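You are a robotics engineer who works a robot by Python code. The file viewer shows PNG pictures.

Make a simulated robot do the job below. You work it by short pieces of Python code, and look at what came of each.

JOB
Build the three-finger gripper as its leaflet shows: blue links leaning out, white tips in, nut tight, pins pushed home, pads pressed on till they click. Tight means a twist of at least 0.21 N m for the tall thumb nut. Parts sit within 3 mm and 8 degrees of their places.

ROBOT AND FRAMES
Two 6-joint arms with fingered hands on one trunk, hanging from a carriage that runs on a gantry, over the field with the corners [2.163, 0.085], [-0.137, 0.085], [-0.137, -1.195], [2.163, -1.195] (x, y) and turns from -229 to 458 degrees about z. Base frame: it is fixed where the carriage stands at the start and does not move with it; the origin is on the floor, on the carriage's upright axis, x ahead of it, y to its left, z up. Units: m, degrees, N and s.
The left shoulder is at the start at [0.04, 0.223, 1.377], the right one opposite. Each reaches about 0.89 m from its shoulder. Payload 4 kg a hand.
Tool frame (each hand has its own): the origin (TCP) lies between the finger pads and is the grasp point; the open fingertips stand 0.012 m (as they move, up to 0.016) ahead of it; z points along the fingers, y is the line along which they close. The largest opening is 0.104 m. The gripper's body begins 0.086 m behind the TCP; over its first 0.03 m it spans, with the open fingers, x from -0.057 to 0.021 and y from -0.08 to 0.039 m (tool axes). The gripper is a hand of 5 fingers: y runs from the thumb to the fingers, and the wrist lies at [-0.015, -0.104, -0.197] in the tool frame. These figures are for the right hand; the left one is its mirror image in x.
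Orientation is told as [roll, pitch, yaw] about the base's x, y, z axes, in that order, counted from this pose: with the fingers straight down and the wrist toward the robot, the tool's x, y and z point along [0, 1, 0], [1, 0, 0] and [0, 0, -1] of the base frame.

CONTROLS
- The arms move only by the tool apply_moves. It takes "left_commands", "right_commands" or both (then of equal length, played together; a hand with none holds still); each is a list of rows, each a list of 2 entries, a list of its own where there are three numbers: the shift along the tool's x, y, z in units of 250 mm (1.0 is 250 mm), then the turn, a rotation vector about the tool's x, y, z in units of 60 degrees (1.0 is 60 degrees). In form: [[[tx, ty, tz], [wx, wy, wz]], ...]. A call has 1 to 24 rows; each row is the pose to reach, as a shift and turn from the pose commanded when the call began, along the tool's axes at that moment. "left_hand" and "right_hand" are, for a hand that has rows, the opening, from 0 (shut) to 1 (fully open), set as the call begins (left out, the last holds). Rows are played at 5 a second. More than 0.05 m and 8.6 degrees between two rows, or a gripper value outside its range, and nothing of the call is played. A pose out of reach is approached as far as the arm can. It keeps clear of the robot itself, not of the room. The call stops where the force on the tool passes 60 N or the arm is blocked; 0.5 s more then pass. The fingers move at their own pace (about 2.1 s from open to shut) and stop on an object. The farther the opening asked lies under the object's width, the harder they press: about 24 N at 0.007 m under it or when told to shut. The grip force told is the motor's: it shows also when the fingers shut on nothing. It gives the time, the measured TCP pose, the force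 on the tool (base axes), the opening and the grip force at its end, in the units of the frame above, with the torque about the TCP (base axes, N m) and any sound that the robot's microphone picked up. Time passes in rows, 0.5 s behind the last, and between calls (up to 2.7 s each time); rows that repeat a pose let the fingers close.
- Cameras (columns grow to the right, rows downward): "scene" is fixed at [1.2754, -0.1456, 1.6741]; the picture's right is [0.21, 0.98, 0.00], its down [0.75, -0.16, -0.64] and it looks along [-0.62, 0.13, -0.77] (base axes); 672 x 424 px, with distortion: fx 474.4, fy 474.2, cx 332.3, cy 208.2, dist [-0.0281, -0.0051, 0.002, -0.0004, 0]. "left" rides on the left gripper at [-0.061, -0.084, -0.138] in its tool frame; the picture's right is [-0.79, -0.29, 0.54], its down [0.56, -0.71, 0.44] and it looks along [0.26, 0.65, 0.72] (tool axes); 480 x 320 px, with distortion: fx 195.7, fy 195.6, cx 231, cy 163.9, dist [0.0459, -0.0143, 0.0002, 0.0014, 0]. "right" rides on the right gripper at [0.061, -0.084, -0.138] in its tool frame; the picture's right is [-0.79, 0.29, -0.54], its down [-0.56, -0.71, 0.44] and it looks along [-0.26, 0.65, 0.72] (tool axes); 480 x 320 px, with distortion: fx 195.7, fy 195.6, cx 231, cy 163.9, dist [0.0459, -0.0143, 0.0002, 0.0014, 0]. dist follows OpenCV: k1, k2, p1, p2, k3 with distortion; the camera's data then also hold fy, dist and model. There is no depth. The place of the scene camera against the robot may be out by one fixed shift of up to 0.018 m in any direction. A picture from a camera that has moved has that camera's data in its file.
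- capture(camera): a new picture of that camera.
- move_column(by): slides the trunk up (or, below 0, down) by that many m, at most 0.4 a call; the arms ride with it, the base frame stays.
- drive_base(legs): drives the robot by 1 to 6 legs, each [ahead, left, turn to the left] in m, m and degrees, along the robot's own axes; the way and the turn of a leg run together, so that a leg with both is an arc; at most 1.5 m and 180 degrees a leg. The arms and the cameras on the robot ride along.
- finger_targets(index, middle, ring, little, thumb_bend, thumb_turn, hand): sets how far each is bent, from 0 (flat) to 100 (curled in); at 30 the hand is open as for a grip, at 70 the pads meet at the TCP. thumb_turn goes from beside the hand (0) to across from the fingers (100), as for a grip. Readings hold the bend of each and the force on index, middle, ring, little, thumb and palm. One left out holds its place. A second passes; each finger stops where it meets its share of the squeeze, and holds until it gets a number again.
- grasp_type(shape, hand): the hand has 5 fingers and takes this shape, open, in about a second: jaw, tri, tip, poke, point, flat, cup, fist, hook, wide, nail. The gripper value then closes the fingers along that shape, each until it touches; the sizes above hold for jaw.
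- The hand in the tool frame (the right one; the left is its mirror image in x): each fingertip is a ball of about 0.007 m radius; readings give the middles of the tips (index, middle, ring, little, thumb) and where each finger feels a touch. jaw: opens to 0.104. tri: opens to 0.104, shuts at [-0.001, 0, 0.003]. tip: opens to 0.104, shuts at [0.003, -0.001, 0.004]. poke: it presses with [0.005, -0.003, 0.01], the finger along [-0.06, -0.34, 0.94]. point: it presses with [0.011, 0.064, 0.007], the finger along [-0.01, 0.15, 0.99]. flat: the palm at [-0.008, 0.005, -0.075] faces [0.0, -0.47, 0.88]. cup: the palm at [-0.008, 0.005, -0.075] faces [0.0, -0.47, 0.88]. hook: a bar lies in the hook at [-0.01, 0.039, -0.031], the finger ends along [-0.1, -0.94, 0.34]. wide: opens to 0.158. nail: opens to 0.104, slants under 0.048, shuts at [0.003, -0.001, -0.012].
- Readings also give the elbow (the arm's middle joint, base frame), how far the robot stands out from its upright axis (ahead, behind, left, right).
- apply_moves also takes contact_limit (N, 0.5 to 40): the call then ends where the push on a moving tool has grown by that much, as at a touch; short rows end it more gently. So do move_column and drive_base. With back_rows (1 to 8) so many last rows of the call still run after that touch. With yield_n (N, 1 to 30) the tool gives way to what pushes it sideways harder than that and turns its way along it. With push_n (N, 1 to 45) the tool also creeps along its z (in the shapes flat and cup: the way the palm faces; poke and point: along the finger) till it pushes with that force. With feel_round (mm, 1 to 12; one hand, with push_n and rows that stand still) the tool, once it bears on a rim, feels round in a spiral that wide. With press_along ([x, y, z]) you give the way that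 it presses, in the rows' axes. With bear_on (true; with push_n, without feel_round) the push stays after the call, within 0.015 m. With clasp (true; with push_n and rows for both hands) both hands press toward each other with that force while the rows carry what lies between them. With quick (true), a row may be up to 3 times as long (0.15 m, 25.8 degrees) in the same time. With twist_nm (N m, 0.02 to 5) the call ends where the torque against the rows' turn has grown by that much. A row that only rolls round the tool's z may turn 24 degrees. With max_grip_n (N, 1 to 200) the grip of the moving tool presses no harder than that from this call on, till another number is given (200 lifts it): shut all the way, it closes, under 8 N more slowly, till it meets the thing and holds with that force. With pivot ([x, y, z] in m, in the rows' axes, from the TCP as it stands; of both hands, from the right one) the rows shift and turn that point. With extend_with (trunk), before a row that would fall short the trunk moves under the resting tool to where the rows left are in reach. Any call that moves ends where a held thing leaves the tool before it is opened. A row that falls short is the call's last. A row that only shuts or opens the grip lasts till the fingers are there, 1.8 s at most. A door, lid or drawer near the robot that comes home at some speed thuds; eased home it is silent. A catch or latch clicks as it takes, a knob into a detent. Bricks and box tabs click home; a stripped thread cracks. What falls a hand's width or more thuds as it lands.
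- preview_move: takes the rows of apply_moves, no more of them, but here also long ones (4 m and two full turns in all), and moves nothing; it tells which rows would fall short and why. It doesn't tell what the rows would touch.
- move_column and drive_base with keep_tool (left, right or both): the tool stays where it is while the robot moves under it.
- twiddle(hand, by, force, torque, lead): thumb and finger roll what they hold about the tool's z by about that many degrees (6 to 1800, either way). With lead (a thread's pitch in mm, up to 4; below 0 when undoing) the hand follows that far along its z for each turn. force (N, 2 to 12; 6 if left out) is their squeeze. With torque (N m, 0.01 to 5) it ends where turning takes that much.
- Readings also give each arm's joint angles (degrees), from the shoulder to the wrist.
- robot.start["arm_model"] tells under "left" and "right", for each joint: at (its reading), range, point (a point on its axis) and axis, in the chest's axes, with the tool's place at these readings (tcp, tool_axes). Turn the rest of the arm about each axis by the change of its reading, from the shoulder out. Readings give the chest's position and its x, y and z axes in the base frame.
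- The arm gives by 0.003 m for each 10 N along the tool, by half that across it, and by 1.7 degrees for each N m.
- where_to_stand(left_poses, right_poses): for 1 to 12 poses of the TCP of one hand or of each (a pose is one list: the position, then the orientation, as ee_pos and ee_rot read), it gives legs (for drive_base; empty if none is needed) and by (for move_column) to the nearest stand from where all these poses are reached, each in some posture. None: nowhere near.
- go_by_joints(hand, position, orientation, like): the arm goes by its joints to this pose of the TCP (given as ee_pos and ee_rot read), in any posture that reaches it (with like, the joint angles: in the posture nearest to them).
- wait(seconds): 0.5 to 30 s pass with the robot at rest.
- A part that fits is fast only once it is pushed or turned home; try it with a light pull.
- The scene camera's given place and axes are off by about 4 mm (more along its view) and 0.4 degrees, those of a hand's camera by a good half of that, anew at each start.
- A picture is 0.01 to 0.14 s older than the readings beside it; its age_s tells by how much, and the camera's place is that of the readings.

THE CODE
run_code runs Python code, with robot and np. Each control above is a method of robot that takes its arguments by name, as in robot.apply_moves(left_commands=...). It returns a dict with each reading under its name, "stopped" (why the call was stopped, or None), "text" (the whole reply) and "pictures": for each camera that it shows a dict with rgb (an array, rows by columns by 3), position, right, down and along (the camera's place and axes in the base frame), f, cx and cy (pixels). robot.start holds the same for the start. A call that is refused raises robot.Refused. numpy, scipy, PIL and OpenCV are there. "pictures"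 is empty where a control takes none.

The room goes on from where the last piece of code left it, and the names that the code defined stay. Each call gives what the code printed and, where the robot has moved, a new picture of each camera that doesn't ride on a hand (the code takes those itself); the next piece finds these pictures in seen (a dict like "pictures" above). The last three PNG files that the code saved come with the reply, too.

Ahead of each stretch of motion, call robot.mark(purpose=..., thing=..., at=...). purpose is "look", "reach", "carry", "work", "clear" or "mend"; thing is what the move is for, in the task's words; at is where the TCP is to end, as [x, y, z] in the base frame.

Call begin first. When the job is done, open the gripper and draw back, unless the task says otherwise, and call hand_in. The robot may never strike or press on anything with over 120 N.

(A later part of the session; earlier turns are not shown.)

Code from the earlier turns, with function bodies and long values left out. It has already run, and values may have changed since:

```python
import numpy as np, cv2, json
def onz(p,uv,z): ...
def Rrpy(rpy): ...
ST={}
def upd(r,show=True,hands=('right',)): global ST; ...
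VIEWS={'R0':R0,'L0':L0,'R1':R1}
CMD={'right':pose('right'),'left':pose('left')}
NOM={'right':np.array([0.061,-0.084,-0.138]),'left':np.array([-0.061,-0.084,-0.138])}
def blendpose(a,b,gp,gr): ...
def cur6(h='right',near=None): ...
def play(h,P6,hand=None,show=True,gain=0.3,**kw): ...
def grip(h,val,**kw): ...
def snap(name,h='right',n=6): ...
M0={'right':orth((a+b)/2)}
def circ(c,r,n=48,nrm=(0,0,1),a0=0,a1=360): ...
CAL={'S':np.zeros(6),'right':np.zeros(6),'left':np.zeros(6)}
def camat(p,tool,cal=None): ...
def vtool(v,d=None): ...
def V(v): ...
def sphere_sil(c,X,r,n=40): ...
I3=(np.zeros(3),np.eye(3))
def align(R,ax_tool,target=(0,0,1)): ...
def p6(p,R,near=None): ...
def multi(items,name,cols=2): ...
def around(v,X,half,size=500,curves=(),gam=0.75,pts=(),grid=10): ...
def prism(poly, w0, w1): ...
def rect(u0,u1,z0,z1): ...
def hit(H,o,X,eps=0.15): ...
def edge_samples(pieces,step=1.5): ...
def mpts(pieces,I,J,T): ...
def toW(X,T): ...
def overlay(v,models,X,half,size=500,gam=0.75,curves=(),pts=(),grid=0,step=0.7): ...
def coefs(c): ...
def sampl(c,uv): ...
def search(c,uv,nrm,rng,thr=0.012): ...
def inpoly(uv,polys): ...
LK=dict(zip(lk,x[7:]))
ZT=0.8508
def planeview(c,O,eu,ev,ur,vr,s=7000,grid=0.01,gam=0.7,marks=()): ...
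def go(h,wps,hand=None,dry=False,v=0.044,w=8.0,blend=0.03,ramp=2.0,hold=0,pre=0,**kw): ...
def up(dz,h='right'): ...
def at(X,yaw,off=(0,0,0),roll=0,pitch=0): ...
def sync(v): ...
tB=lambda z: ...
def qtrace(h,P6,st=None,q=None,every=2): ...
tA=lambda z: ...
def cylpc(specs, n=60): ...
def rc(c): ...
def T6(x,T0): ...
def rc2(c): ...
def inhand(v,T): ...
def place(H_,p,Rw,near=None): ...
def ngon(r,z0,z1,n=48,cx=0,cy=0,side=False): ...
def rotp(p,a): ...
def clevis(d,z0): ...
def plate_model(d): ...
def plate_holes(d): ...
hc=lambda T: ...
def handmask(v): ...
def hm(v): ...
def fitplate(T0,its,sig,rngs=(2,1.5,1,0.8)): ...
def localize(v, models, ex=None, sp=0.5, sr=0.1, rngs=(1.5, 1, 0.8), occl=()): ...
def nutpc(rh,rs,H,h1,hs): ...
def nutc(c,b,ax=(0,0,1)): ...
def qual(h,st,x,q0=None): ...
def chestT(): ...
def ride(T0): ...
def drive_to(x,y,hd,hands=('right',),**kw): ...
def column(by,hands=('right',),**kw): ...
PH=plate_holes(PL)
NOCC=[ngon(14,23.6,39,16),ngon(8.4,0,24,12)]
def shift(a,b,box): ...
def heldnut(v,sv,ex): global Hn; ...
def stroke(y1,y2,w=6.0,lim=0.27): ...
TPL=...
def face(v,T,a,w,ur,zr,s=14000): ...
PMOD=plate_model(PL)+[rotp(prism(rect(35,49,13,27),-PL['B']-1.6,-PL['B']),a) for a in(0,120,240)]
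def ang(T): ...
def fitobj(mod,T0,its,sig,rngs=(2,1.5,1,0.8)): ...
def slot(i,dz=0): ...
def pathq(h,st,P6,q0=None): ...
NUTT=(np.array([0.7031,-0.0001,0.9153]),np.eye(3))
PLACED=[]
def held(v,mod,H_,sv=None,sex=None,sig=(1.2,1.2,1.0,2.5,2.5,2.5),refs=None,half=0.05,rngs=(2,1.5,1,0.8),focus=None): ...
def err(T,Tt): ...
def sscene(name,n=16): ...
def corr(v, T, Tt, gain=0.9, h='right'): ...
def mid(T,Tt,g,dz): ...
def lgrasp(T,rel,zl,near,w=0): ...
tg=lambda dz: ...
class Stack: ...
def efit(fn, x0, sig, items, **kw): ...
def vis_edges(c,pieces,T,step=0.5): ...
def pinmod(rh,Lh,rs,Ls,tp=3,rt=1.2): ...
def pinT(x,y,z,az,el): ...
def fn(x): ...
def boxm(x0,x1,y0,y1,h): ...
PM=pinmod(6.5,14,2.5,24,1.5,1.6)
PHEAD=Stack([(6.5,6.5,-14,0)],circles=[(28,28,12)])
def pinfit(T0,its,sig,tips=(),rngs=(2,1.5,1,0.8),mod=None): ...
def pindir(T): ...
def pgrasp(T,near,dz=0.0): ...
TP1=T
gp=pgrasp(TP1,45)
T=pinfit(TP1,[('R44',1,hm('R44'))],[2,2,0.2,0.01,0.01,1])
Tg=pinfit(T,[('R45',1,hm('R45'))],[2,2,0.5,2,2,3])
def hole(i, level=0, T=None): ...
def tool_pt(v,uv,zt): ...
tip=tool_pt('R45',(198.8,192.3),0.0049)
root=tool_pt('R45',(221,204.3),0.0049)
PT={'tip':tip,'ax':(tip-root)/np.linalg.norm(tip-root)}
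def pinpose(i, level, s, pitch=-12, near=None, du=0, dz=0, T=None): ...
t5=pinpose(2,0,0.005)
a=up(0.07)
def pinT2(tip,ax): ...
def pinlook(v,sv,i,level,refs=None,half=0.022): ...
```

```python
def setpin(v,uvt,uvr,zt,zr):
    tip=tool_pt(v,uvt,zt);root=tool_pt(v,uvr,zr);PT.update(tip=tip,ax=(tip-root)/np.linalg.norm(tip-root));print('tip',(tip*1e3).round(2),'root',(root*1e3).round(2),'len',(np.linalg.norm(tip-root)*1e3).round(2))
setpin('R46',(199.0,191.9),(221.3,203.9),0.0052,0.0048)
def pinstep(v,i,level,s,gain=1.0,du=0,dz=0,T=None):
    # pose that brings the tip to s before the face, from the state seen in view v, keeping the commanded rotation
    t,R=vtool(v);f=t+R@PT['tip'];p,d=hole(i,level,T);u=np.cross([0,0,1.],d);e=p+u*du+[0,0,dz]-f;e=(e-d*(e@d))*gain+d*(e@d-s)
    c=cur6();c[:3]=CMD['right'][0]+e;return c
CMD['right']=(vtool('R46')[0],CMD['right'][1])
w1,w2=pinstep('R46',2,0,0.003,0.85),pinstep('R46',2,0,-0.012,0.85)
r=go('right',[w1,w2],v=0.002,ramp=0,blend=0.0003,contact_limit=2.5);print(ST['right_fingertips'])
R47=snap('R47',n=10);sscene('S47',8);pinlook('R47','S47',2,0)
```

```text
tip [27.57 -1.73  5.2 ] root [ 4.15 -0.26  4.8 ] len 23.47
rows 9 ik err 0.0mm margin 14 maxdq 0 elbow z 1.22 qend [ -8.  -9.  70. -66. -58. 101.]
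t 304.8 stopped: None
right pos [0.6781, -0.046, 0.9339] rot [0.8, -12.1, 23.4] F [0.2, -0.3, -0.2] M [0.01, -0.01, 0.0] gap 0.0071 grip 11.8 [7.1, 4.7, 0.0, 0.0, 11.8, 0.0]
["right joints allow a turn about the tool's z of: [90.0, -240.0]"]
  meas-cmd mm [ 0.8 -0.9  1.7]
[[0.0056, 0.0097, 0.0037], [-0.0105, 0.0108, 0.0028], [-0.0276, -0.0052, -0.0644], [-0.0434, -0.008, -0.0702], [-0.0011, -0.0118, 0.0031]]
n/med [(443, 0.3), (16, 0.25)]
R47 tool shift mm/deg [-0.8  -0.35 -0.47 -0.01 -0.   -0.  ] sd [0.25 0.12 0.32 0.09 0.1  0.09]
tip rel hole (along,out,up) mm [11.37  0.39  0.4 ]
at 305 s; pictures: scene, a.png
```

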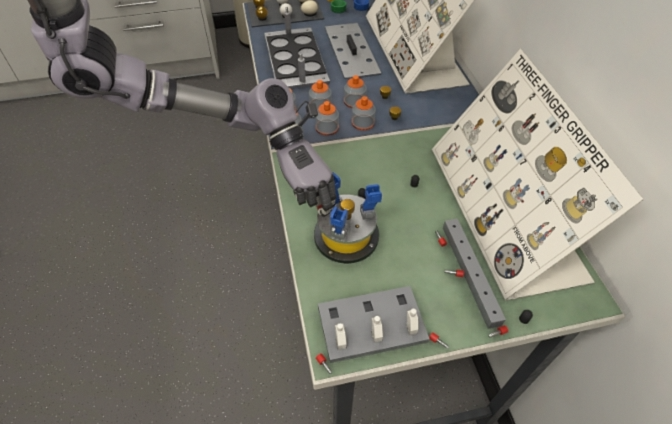

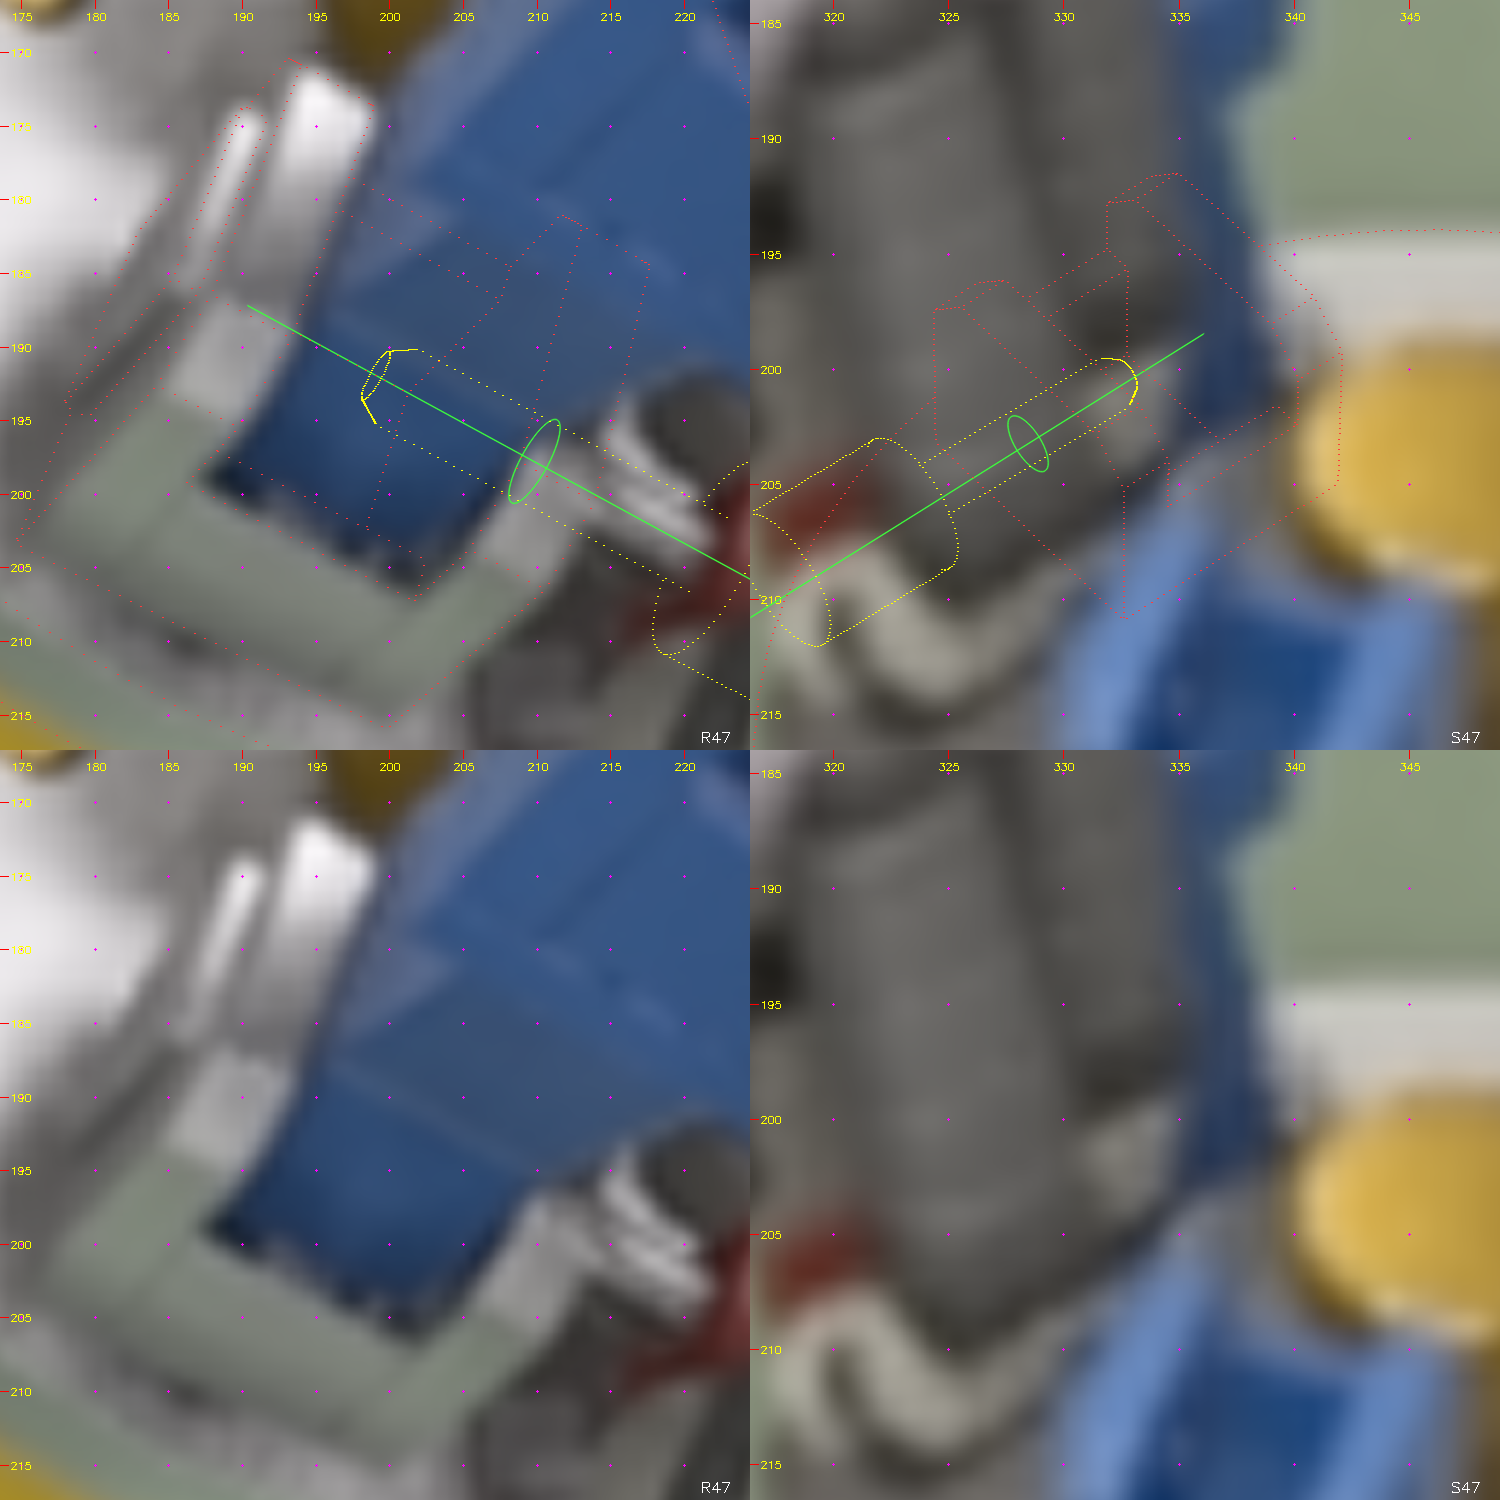

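```python
def along(d,s,h='right'): c=cur6(h);c[:3]+=np.array(d)*s;return c
p,d=hole(2,0)
go('right',[along(d,0.0022)],v=0.002,ramp=0,contact_limit=2.5,show=False)
robot.mark(purpose='work',thing='pin',at=(p-d*0.027).tolist())
grip('right',0.18);print(ST['right_fingertips'])
def pushpose(i,level,s,T=None,pitch=-12):
    # index tip's middle on the pin's axis, s before the entry face
    p,d=hole(i,level,T);c=cur6();idx=np.array(ST['right_fingertips'][0]);idx[0]=0.0068;idx[2]=0.0038
    return np.r_[p-d*s-Rrpy(c[3:])@idx,c[3:]]
go('right',[along(d,-0.026),pushpose(2,0,0.035)],v=0.012,blend=0.004)
R48=snap('R48',n=8);sscene('S48',8)
def pinin(i,level,out,T=None): p,d=hole(i,level,T);return pinT2(p+d*(0.024-out),d)
def homelook(v,sv,i,level,out,half=0.03,refs=None,T=None):
    Tp=pinin(i,level,out,T);refs=refs or [(PMOD,TPL),(PH,TPL)]
    localize(v,refs,occl=[(NOCC,NUTT),([ngon(7,-14,0,8)],Tp)]+[o for o in PLACED if not any(o[1] is r_[1] for r_ in refs)])
    f=Tp[0];rr=[r_ for r_ in refs if not callable(r_[0])]
    multi([overlay(v,[(PHEAD,Tp)]+rr,f,half,750,grid=5),overlay(sv,[(PHEAD,Tp)]+rr,f,half*1.5,750,grid=5)],'a.png',2)
    t,R=vtool(v);p,d=hole(i,level,T);u=np.cross([0,0,1.],d);print('index rel hole',(np.array([d,u,[0,0,1]])@(t+R@VIEWS[v]['tips'][0]-p)*1e3).round(1))
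homelook('R48','S48',2,0,0.0104)
```

```text
rows 2 ik err 0.0mm margin 14 maxdq 0 elbow z 1.22 qend [ -7.  -9.  70. -66. -58. 101.]
t 306.9 stopped: None
right pos [0.676, -0.0445, 0.9334] rot [0.8, -12.1, 23.4] F [0.0, -0.2, 0.0] M [0.02, 0.01, -0.01] gap 0.0192 grip 0.1 [0.0, 0.1, 0.1, 0.1, 0.0, 0.0]
["right joints allow a turn about the tool's z of: [90.0, -240.0]"]
  meas-cmd mm [-0.4 -0.7  0.5]
[[0.0061, 0.0174, 0.0041], [-0.0098, 0.0154, 0.0036], [-0.0255, -0.0081, -0.0572], [-0.0418, -0.0098, -0.0647], [-0.0001, -0.0176, 0.004]]
rows 6 ik err 0.1mm margin 14 maxdq 1 elbow z 1.22 qend [-12.  -9.  73. -68. -57. 102.]
t 308.5 stopped: None
right pos [0.6728, -0.0751, 0.9275] rot [0.8, -12.2, 23.4] F [1.4, -0.4, -0.6] M [0.01, 0.0, -0.02] gap 0.0192 grip 0.0 [0.0, 0.1, 0.0, 0.1, 0.0, 0.1]
["right joints allow a turn about the tool's z of: [90.0, -240.0]"]
  meas-cmd mm [-0.8 -0.   0.2]
n/med [(588, 0.28), (31, 0.2)]
R48 tool shift mm/deg [-0.92 -0.12 -0.42 -0.02 -0.    0.01] sd [0.25 0.14 0.29 0.09 0.09 0.08]
index rel hole [-35.1   1.   -0.4]
at 309 s; pictures: scene, a.png
```

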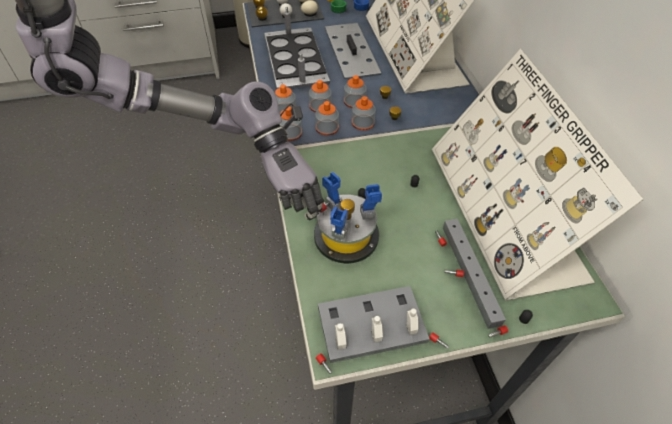

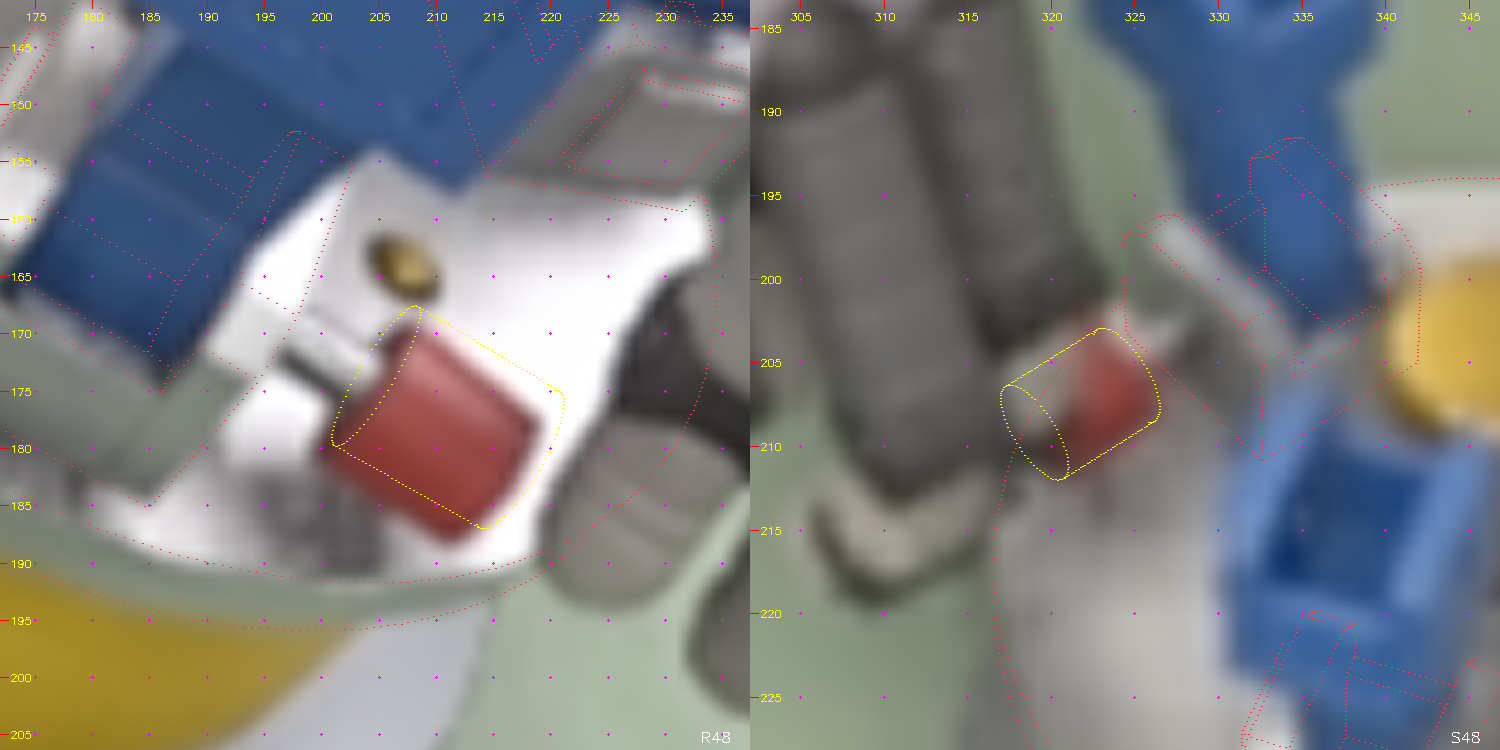

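```python
u=np.cross([0,0,1.],d);c=cur6();w1=c.copy();w1[:3]+=d*0.002-u*0.0008-[0,0,0.0005];w2=w1.copy();w2[:3]+=d*0.019
r=go('right',[w1,w2],v=0.002,ramp=0,blend=0.0003,contact_limit=10);print(ST['right_fingertips'])
R49=snap('R49',n=8);sscene('S49',8);homelook('R49','S49',2,0,0.0)
```

```text
rows 11 ik err 0.0mm margin 13 maxdq 0 elbow z 1.23 qend [ -9. -10.  70. -69. -57. 103.]
t 310.9 stopped: None
right pos [0.6664, -0.0601, 0.9263] rot [0.6, -12.1, 23.1] F [3.3, -7.1, 0.1] M [0.04, 0.0, -0.16] gap 0.0192 grip 0.2 [7.6, 0.1, 0.1, 0.0, 0.0, 0.0]
["right joints allow a turn about the tool's z of: [20.0, -240.0]"]
  meas-cmd mm [ 2.  -4.  -0.6]
[[0.0061, 0.0174, 0.0041], [-0.0098, 0.0154, 0.0036], [-0.0265, -0.0074, -0.0558], [-0.0421, -0.01, -0.0625], [-0.0001, -0.0176, 0.004]]
n/med [(320, 0.38), (18, 0.4)]
R49 tool shift mm/deg [-0.24 -0.36 -0.41 -0.01  0.    0.01] sd [0.31 0.18 0.34 0.1  0.1  0.1 ]
index rel hole [-18.2  -0.3  -1.2]
at 311 s; pictures: scene, a.png
```

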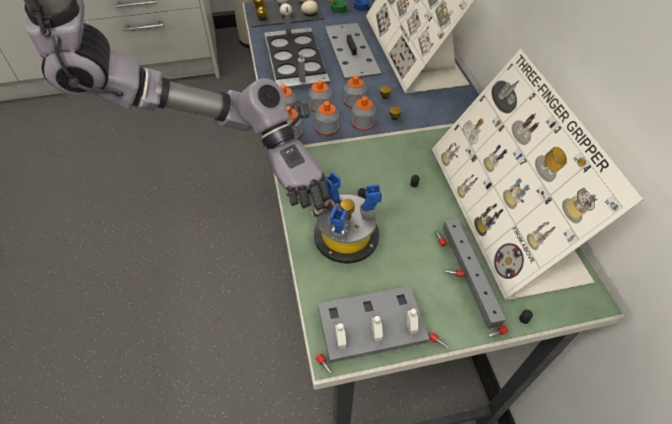

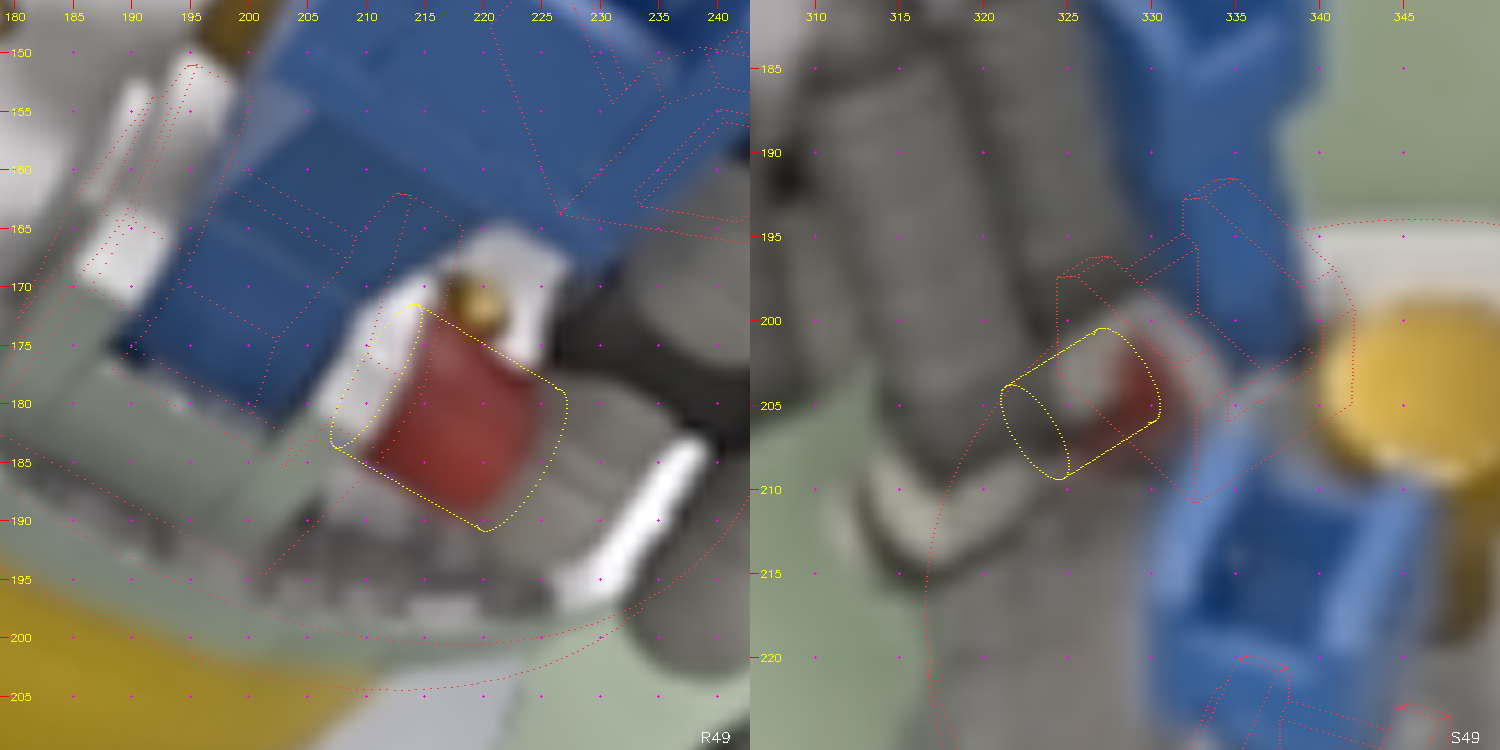

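```python
r=go('right',[along(d,0.004)],v=0.001,ramp=0,contact_limit=7,hold=0);print(ST['right_fingertips'])
R50=snap('R50',n=6);sscene('S50',4);homelook('R50','S50',2,0,0.0)
robot.mark(purpose='clear',thing='pin',at=along(d,-0.02)[:3].tolist())
go('right',[along(d,-0.022)],v=0.012)
R51=snap('R51',n=10);sscene('S51',16);homelook('R51','S51',2,0,0.0)
```

```text
rows 5 ik err 0.0mm margin 13 maxdq 1 elbow z 1.23 qend [ -8. -10.  69. -69. -57. 103.]
t 312.7 stopped: stopped in row 5 (right hand): the force on the tool changed by as much as was asked; the commanded pose now lies on the row's line, as far along as the tool got
right pos [0.6666, -0.0599, 0.9259] rot [0.7, -12.1, 23.1] F [2.2, -4.8, 0.9] M [0.02, 0.01, -0.18] gap 0.0199 grip 0.1 [6.3, 0.1, 0.0, 0.1, 0.0, 0.0]
["right joints allow a turn about the tool's z of: [90.0, -240.0]", "stopped in row 5 (right hand): the force on the tool changed by as much as was asked; the commanded pose now lies on the row's line, as far along as the tool got"]
[[0.0068, 0.0167, 0.0035], [-0.0098, 0.0154, 0.0036], [-0.0265, -0.0074, -0.0558], [-0.0421, -0.01, -0.0625], [-0.0001, -0.0176, 0.004]]
n/med [(457, 0.28), (28, 0.26)]
R50 tool shift mm/deg [-0.56 -0.75 -0.27 -0.01 -0.    0.03] sd [0.27 0.15 0.31 0.09 0.1  0.09]
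index rel hole [-19.1   0.7  -1.4]
rows 4 ik err 0.1mm margin 13 maxdq 1 elbow z 1.23 qend [-13.  -9.  73. -68. -56. 103.]
t 314.0 stopped: None
right pos [0.6767, -0.0757, 0.9278] rot [0.6, -12.2, 23.5] F [0.3, -1.2, 0.0] M [0.02, -0.03, 0.0] gap 0.0177 grip 0.1 [0.0, 0.0, 0.0, 0.0, 0.1, 0.0]
["right joints allow a turn about the tool's z of: [90.0, -240.0]"]
  meas-cmd mm [-0.   3.7  1.9]
n/med [(612, 0.23), (31, 0.21)]
R51 tool shift mm/deg [-0.8  -0.14 -0.25 -0.02 -0.01  0.04] sd [0.25 0.13 0.29 0.09 0.09 0.08]
index rel hole [-37.3   0.4  -0.8]
at 314 s; pictures: scene, a.png
```

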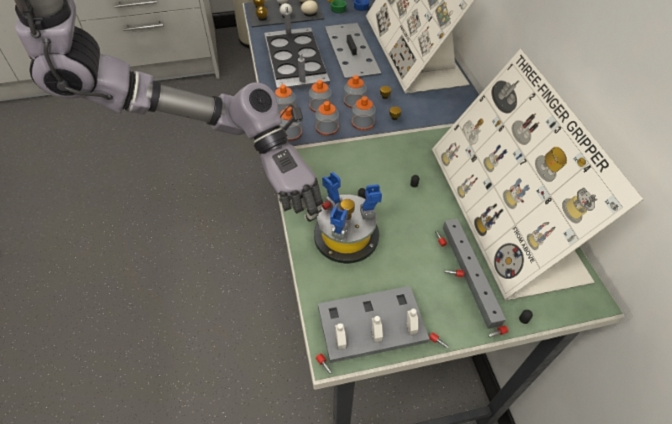

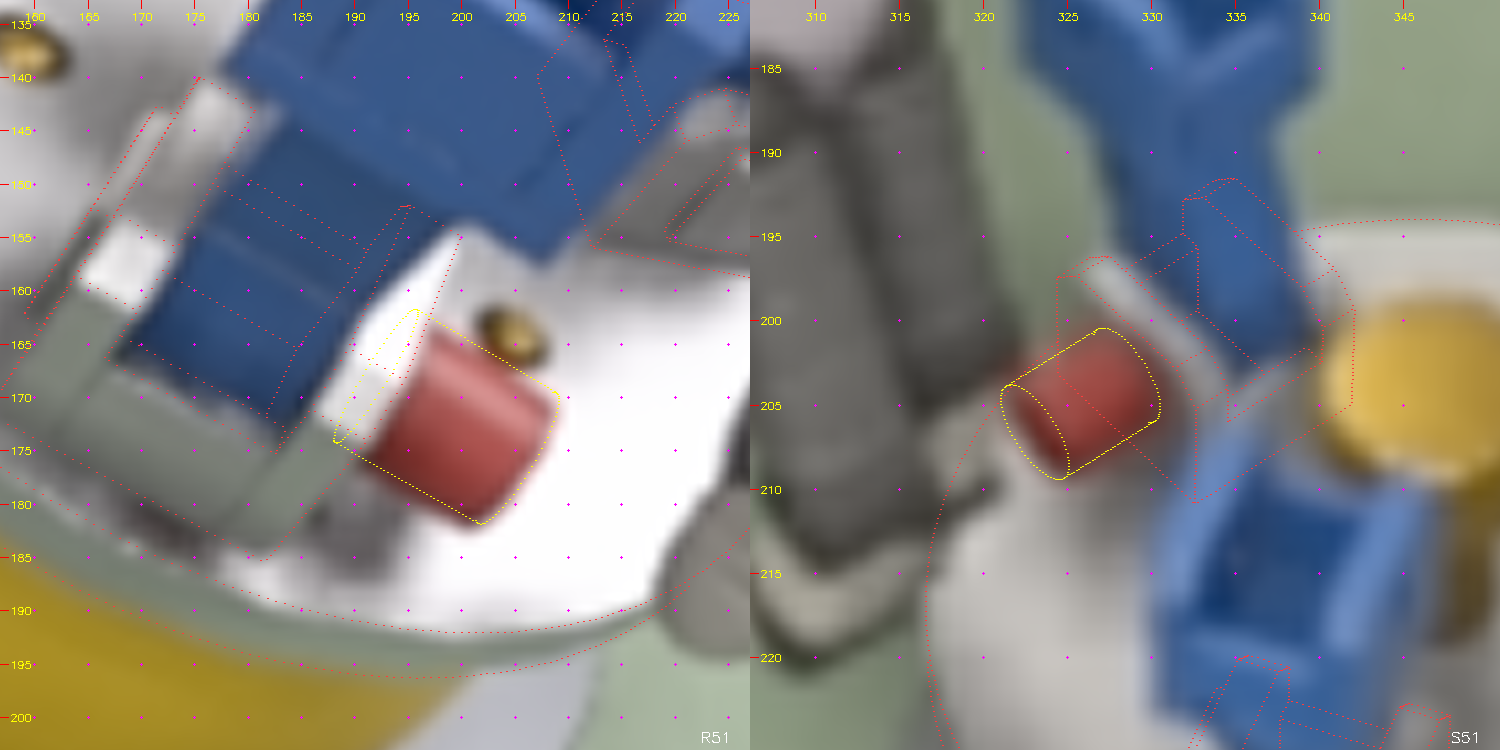

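```python
PINS=[(PHEAD,pinin(2,0,0))]
cpos=NOM['right']+CAL['right'][:3];Mc=M0['right']
def hand_spheres(tips,shape='tri'):
    S=[]
    def cap_(a,b,r0,r1,n):
        for t in np.linspace(0,1,n): S.append(np.r_[np.array(a)*(1-t)+np.array(b)*t,r0*(1-t)+r1*t])
    tips=np.array(tips)*1e3
    mcp=[np.array(a,float) for a in((14,34,-80),(-9,37,-80),(-29,31,-82),(-48,23,-84))]
    for i,(L1,L2) in enumerate(((44,43),(46,46),(44,42),(36,36))):
        m,tp=mcp[i],tips[i];dv=tp-m;D=np.linalg.norm(dv);cur=tp[2]<-30
        if cur: L2*=0.9
        D_=min(D,L1+L2-0.6);a=(L1**2-L2**2+D_**2)/(2*D_);hh=np.sqrt(max(L1**2-a*a,0));e=dv/D;n=np.array([0,e[2],-e[1]])
        pip=m+e*a*D/D_+n*hh;dip=(pip*0.45+tp*0.55);e2=(tp-pip)/np.linalg.norm(tp-pip);dip=dip+np.array([0,e2[2],-e2[1]])*(6 if cur else 2)
        cap_(m,pip,10,9,6);cap_(pip,dip,9,8,4);cap_(dip,tp,8,7,4)
    tp=tips[4];b=np.array([3,-32,-72.]);mc=np.array([2,-36+0.18*(tp[1]+15),-46]);ip=tp*0.55+mc*0.45+[0,-4,0]
    cap_(b,mc,20,13,4);cap_(mc,ip,12,10,4);cap_(ip,tp,10,7.5,4)
    for x in(9,-15,-42):
        cap_((x,28,-84),(x*0.85-2,-45,-122),15,21,6)
    cap_((-15,-56,-133),(-15,-80,-165),35,38,3)
    S.append([-15,-104,-197,52]);c=cpos*1e3-Mc[2]*11;S.append([*c,18]);cap_(c,(15,-72,-152),8,8,4)
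    return np.array(S)*1e-3
def handover(sv,rv,half=0.15,size=500):
    t,R=vtool(rv);S=hand_spheres(VIEWS[rv]['tips']);c=V(sv)
    return around(sv,t+R@[0,-0.035,-0.09],half,size,curves=[sphere_sil(c,t+R@s[:3],s[3],20) for s in S[::2]]+[(sphere_sil(c,t+R@S[-5,:3],S[-5,3],20),1)],grid=0)
multi([handover(a,b,0.14,560) for a,b in(('S42','R42'),('S6','R6'),('S32','R32'),('S21','R21'),('S43','R43'),('S15','R15'))],'a.png',3)
```

```text
at 314 s; pictures: a.png
```

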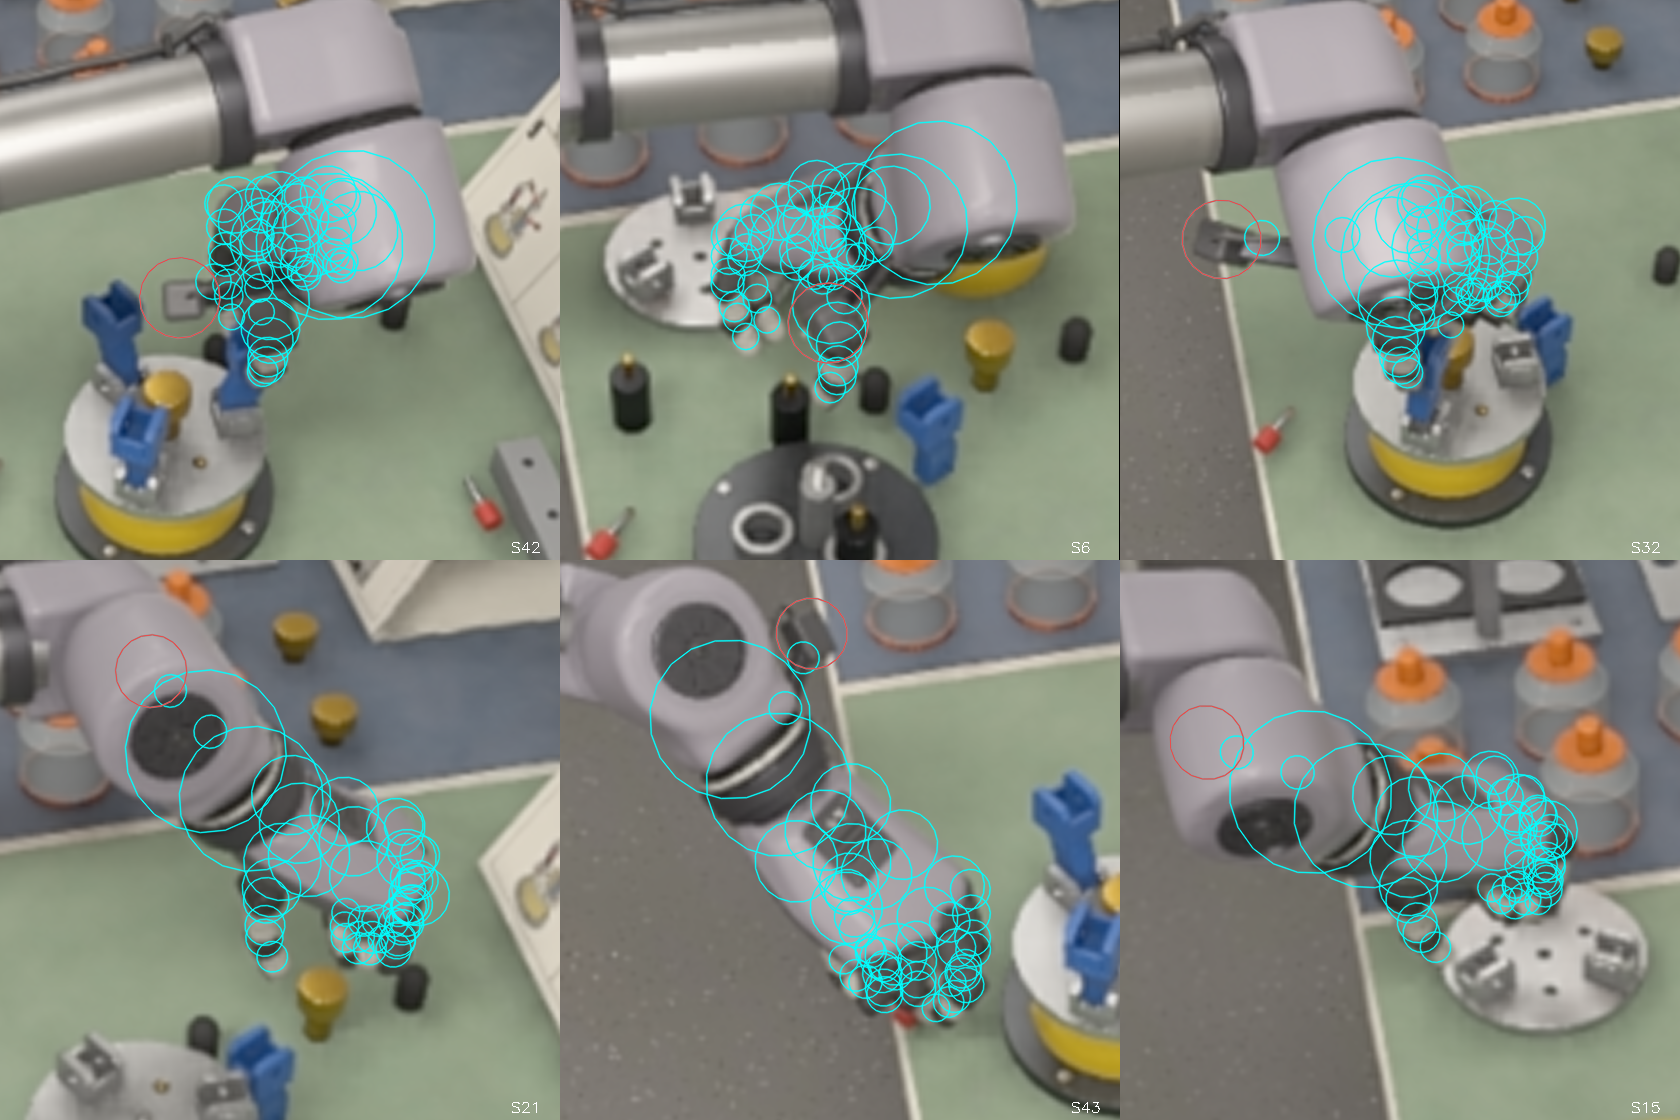

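```python
W3=(0.932,0.066,0.887);W1=(0.932,-0.064,0.887)
multi([around('S42',W1,0.045,500),around('S42',W3,0.045,500),around('R0',W1,0.045,500),around('R0',(0.932,0.001,0.887),0.045,500),around('L0',W3,0.045,500),around('R18',W3,0.045,500),around('R19',W3,0.045,500),around('R9',W3,0.045,500),around('R10',W3,0.045,500)],'a.png',3)
def leafview(v,name,xr=(0.5,0.92),sr=(0,0.3),s=3500):
    O=np.array([0,0.266,0.853]);ev=np.array([0,0.419-0.266,1.105-0.853]);ev/=np.linalg.norm(ev)
    return planeview(V(v),O,np.array([1.,0,0]),-ev,xr,(-sr[1],-sr[0]),s,grid=0,gam=1)
multi([leafview('R39','',(0.69,0.92),(0,0.19),6000)],'b.png',1)
```

```text
at 314 s; pictures: a.png, b.png
```

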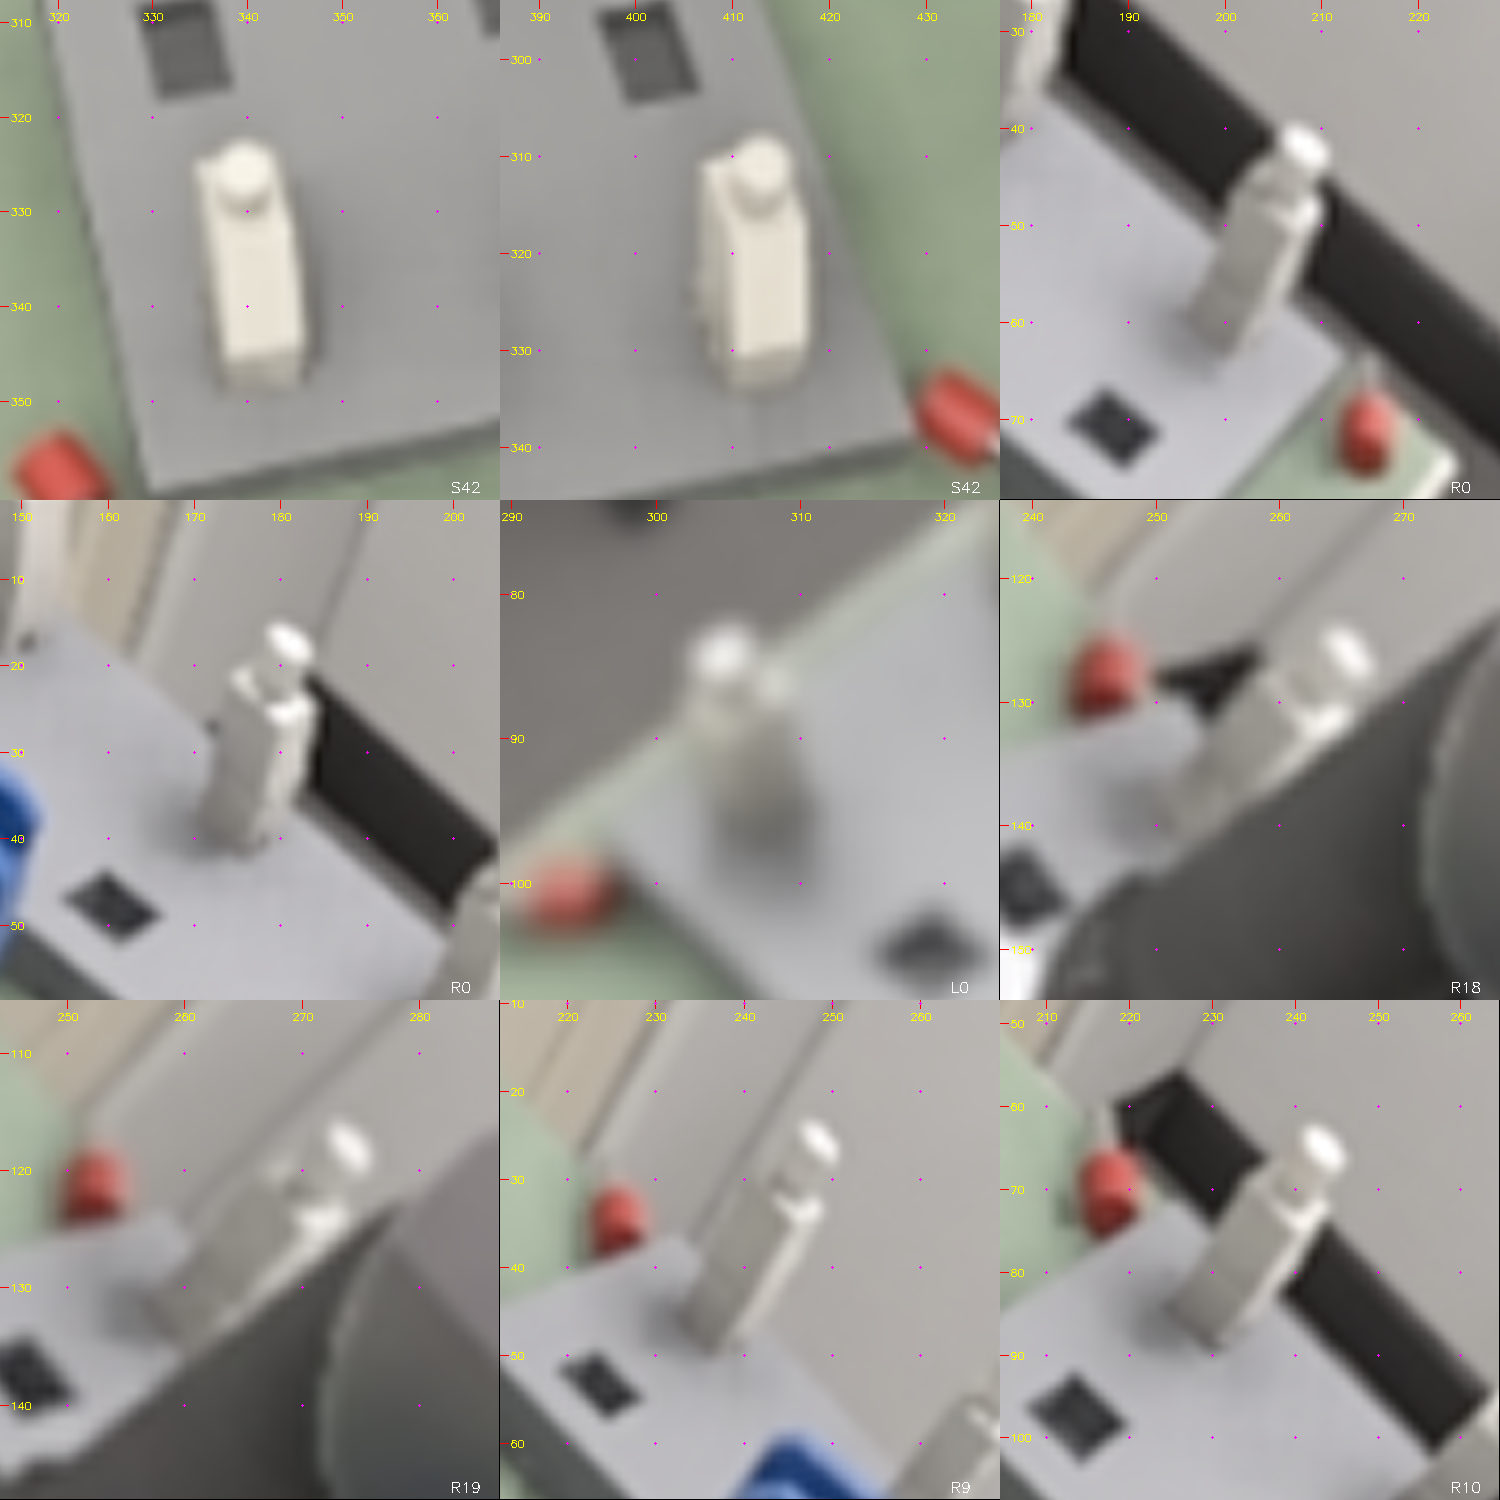

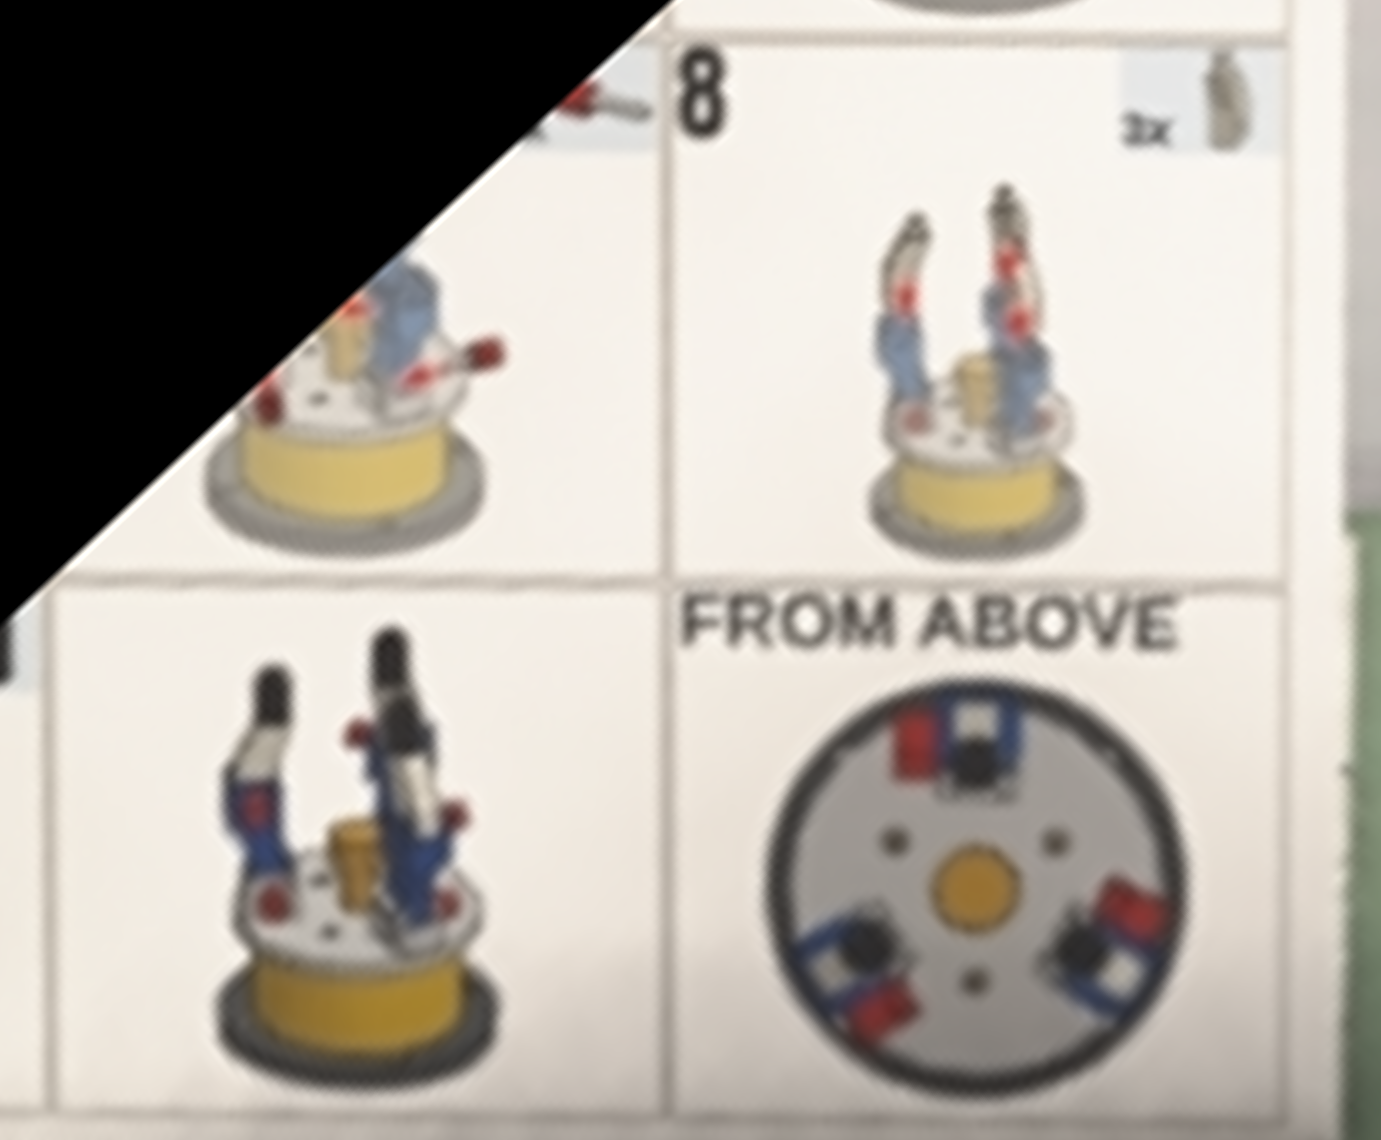

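```python
WT=dict(a=10,b=7,h1=22,h2=50,s=-10,a2=7,rp=5,H=62)
def white_model(d):
    return [prism(rect(-d['a'],d['a'],0,d['h1']),-d['b'],d['b']),prism([(-d['a'],d['h1']),(d['a'],d['h1']),(d['s']+d['a2'],d['h2']),(d['s']-d['a2'],d['h2'])],-d['b'],d['b'])]
def peg(d): return Stack([(d['rp'],d['rp'],d['h2'],d['H'])],circles=[(16,20,6)])
def pegT(T,d): return (T[0]+T[1][:,0]*d['s']/1e3,T[1])
wk=['h1','h2','s','a2','rp','H'];ZW=ZT+0.002
def fn(x):
    d=dict(WT);d.update(zip(wk,x[4:]));o=[]
    for i in range(3):
        T=(np.array([x[0]/1e3,x[1+i]/1e3,ZW]),np.eye(3));o+=[(white_model(d),T),(peg(d),pegT(T,d))]
    return o
low=lambda X,uv:X[:,2]<ZT+0.0148
def both(f,g): return lambda X,uv:f(X,uv)|g(X,uv)
its=[]
for i,vs in enumerate((['S42','R0','L0'],['S42','R0','L0'],['S42','R9','R10','R18','R19','L0'])):
    for v in vs:
        for j in(0,1): its.append((2*i+j,V(v),1,both(low,hm(v)) if v in('R18','R19') else low))
x,sd=efit(fn,[939.5,-64,1,66]+[WT[k] for k in wk],[2,1.5,1.5,1.5,3,3,2,2,1,3],its,rngs=(2.5,2,1.5,1,0.8),verbose=False);print(x.round(1),sd.round(2))
WT.update(zip(wk,x[4:]));o=fn(x);WH=[o[2*i][1] for i in range(3)]
ims=[overlay('S42',o[0:2],W1,0.045,450),overlay('S42',o[4:6],W3,0.045,450),overlay('R0',o[0:2],W1,0.045,450),overlay('R10',o[4:6],W3,0.045,450)]
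def padmod(r,H,hc_,rt): return Stack([(r,r,0,hc_),(r,rt,hc_,H)],circles=[(24,0,10),(0,20,4)])
def fn(x): return [(padmod(*x[:4]),(np.array([x[4+2*i]/1e3,x[5+2*i]/1e3,ZT]),np.eye(3))) for i in range(3)]
p0=[onz(V('S0'),uv,ZT+0.013)[:2]*1e3 for uv in((361.5,193.8),(414.4,180.5),(525.5,316.2))];print(p0)
its=[(0,V(v),1,None) for v in('S0','R4','R5','R20','R43')]+[(1,V(v),1,None) for v in('S0','R21','R20','L0')]+[(2,V(v),1,None) for v in('S0','R20')]
x,sd=efit(fn,[8.5,26,20,5]+list(np.ravel(p0)),[1,3,3,2]+[3]*6,its,rngs=(2.5,2,1.5,1,0.8));print(x.round(1),sd.round(2));o2=fn(x);PADD=x[:4];PADS=[a[1] for a in o2]
ims+=[overlay(v,[o2[i]],PADS[i][0]+[0,0,0.013],0.022,450) for v,i in(('R43',0),('R5',0),('R21',1),('S0',2))]
multi(ims,'a.png',4)
```

```text
[ 9.38e+02 -6.49e+01  4.00e-01  6.57e+01  2.57e+01  5.01e+01 -9.00e+00
  8.50e+00  4.60e+00  6.20e+01] [0.2  0.15 0.16 0.13 0.34 0.23 0.29 0.31 0.14 0.25]
[array([607.43254768,  57.59704709]), array([593.14293688, 186.04876523]), array([959.40423391, 280.25301455])]
n/med [(57, 0.14), (56, 0.21), (51, 0.07), (53, 0.17), (55, 0.15), (57, 0.09), (53, 0.16), (53, 0.09), (40, 0.08), (56, 0.08), (45, 0.32)]
[  9.6  24.4  20.    7.6 606.1  58.3 591.7 186.5 958.4 281.6] [0.07 0.44 0.58 0.24 0.09 0.15 0.12 0.21 0.39 0.41]
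at 314 s; pictures: a.png
```

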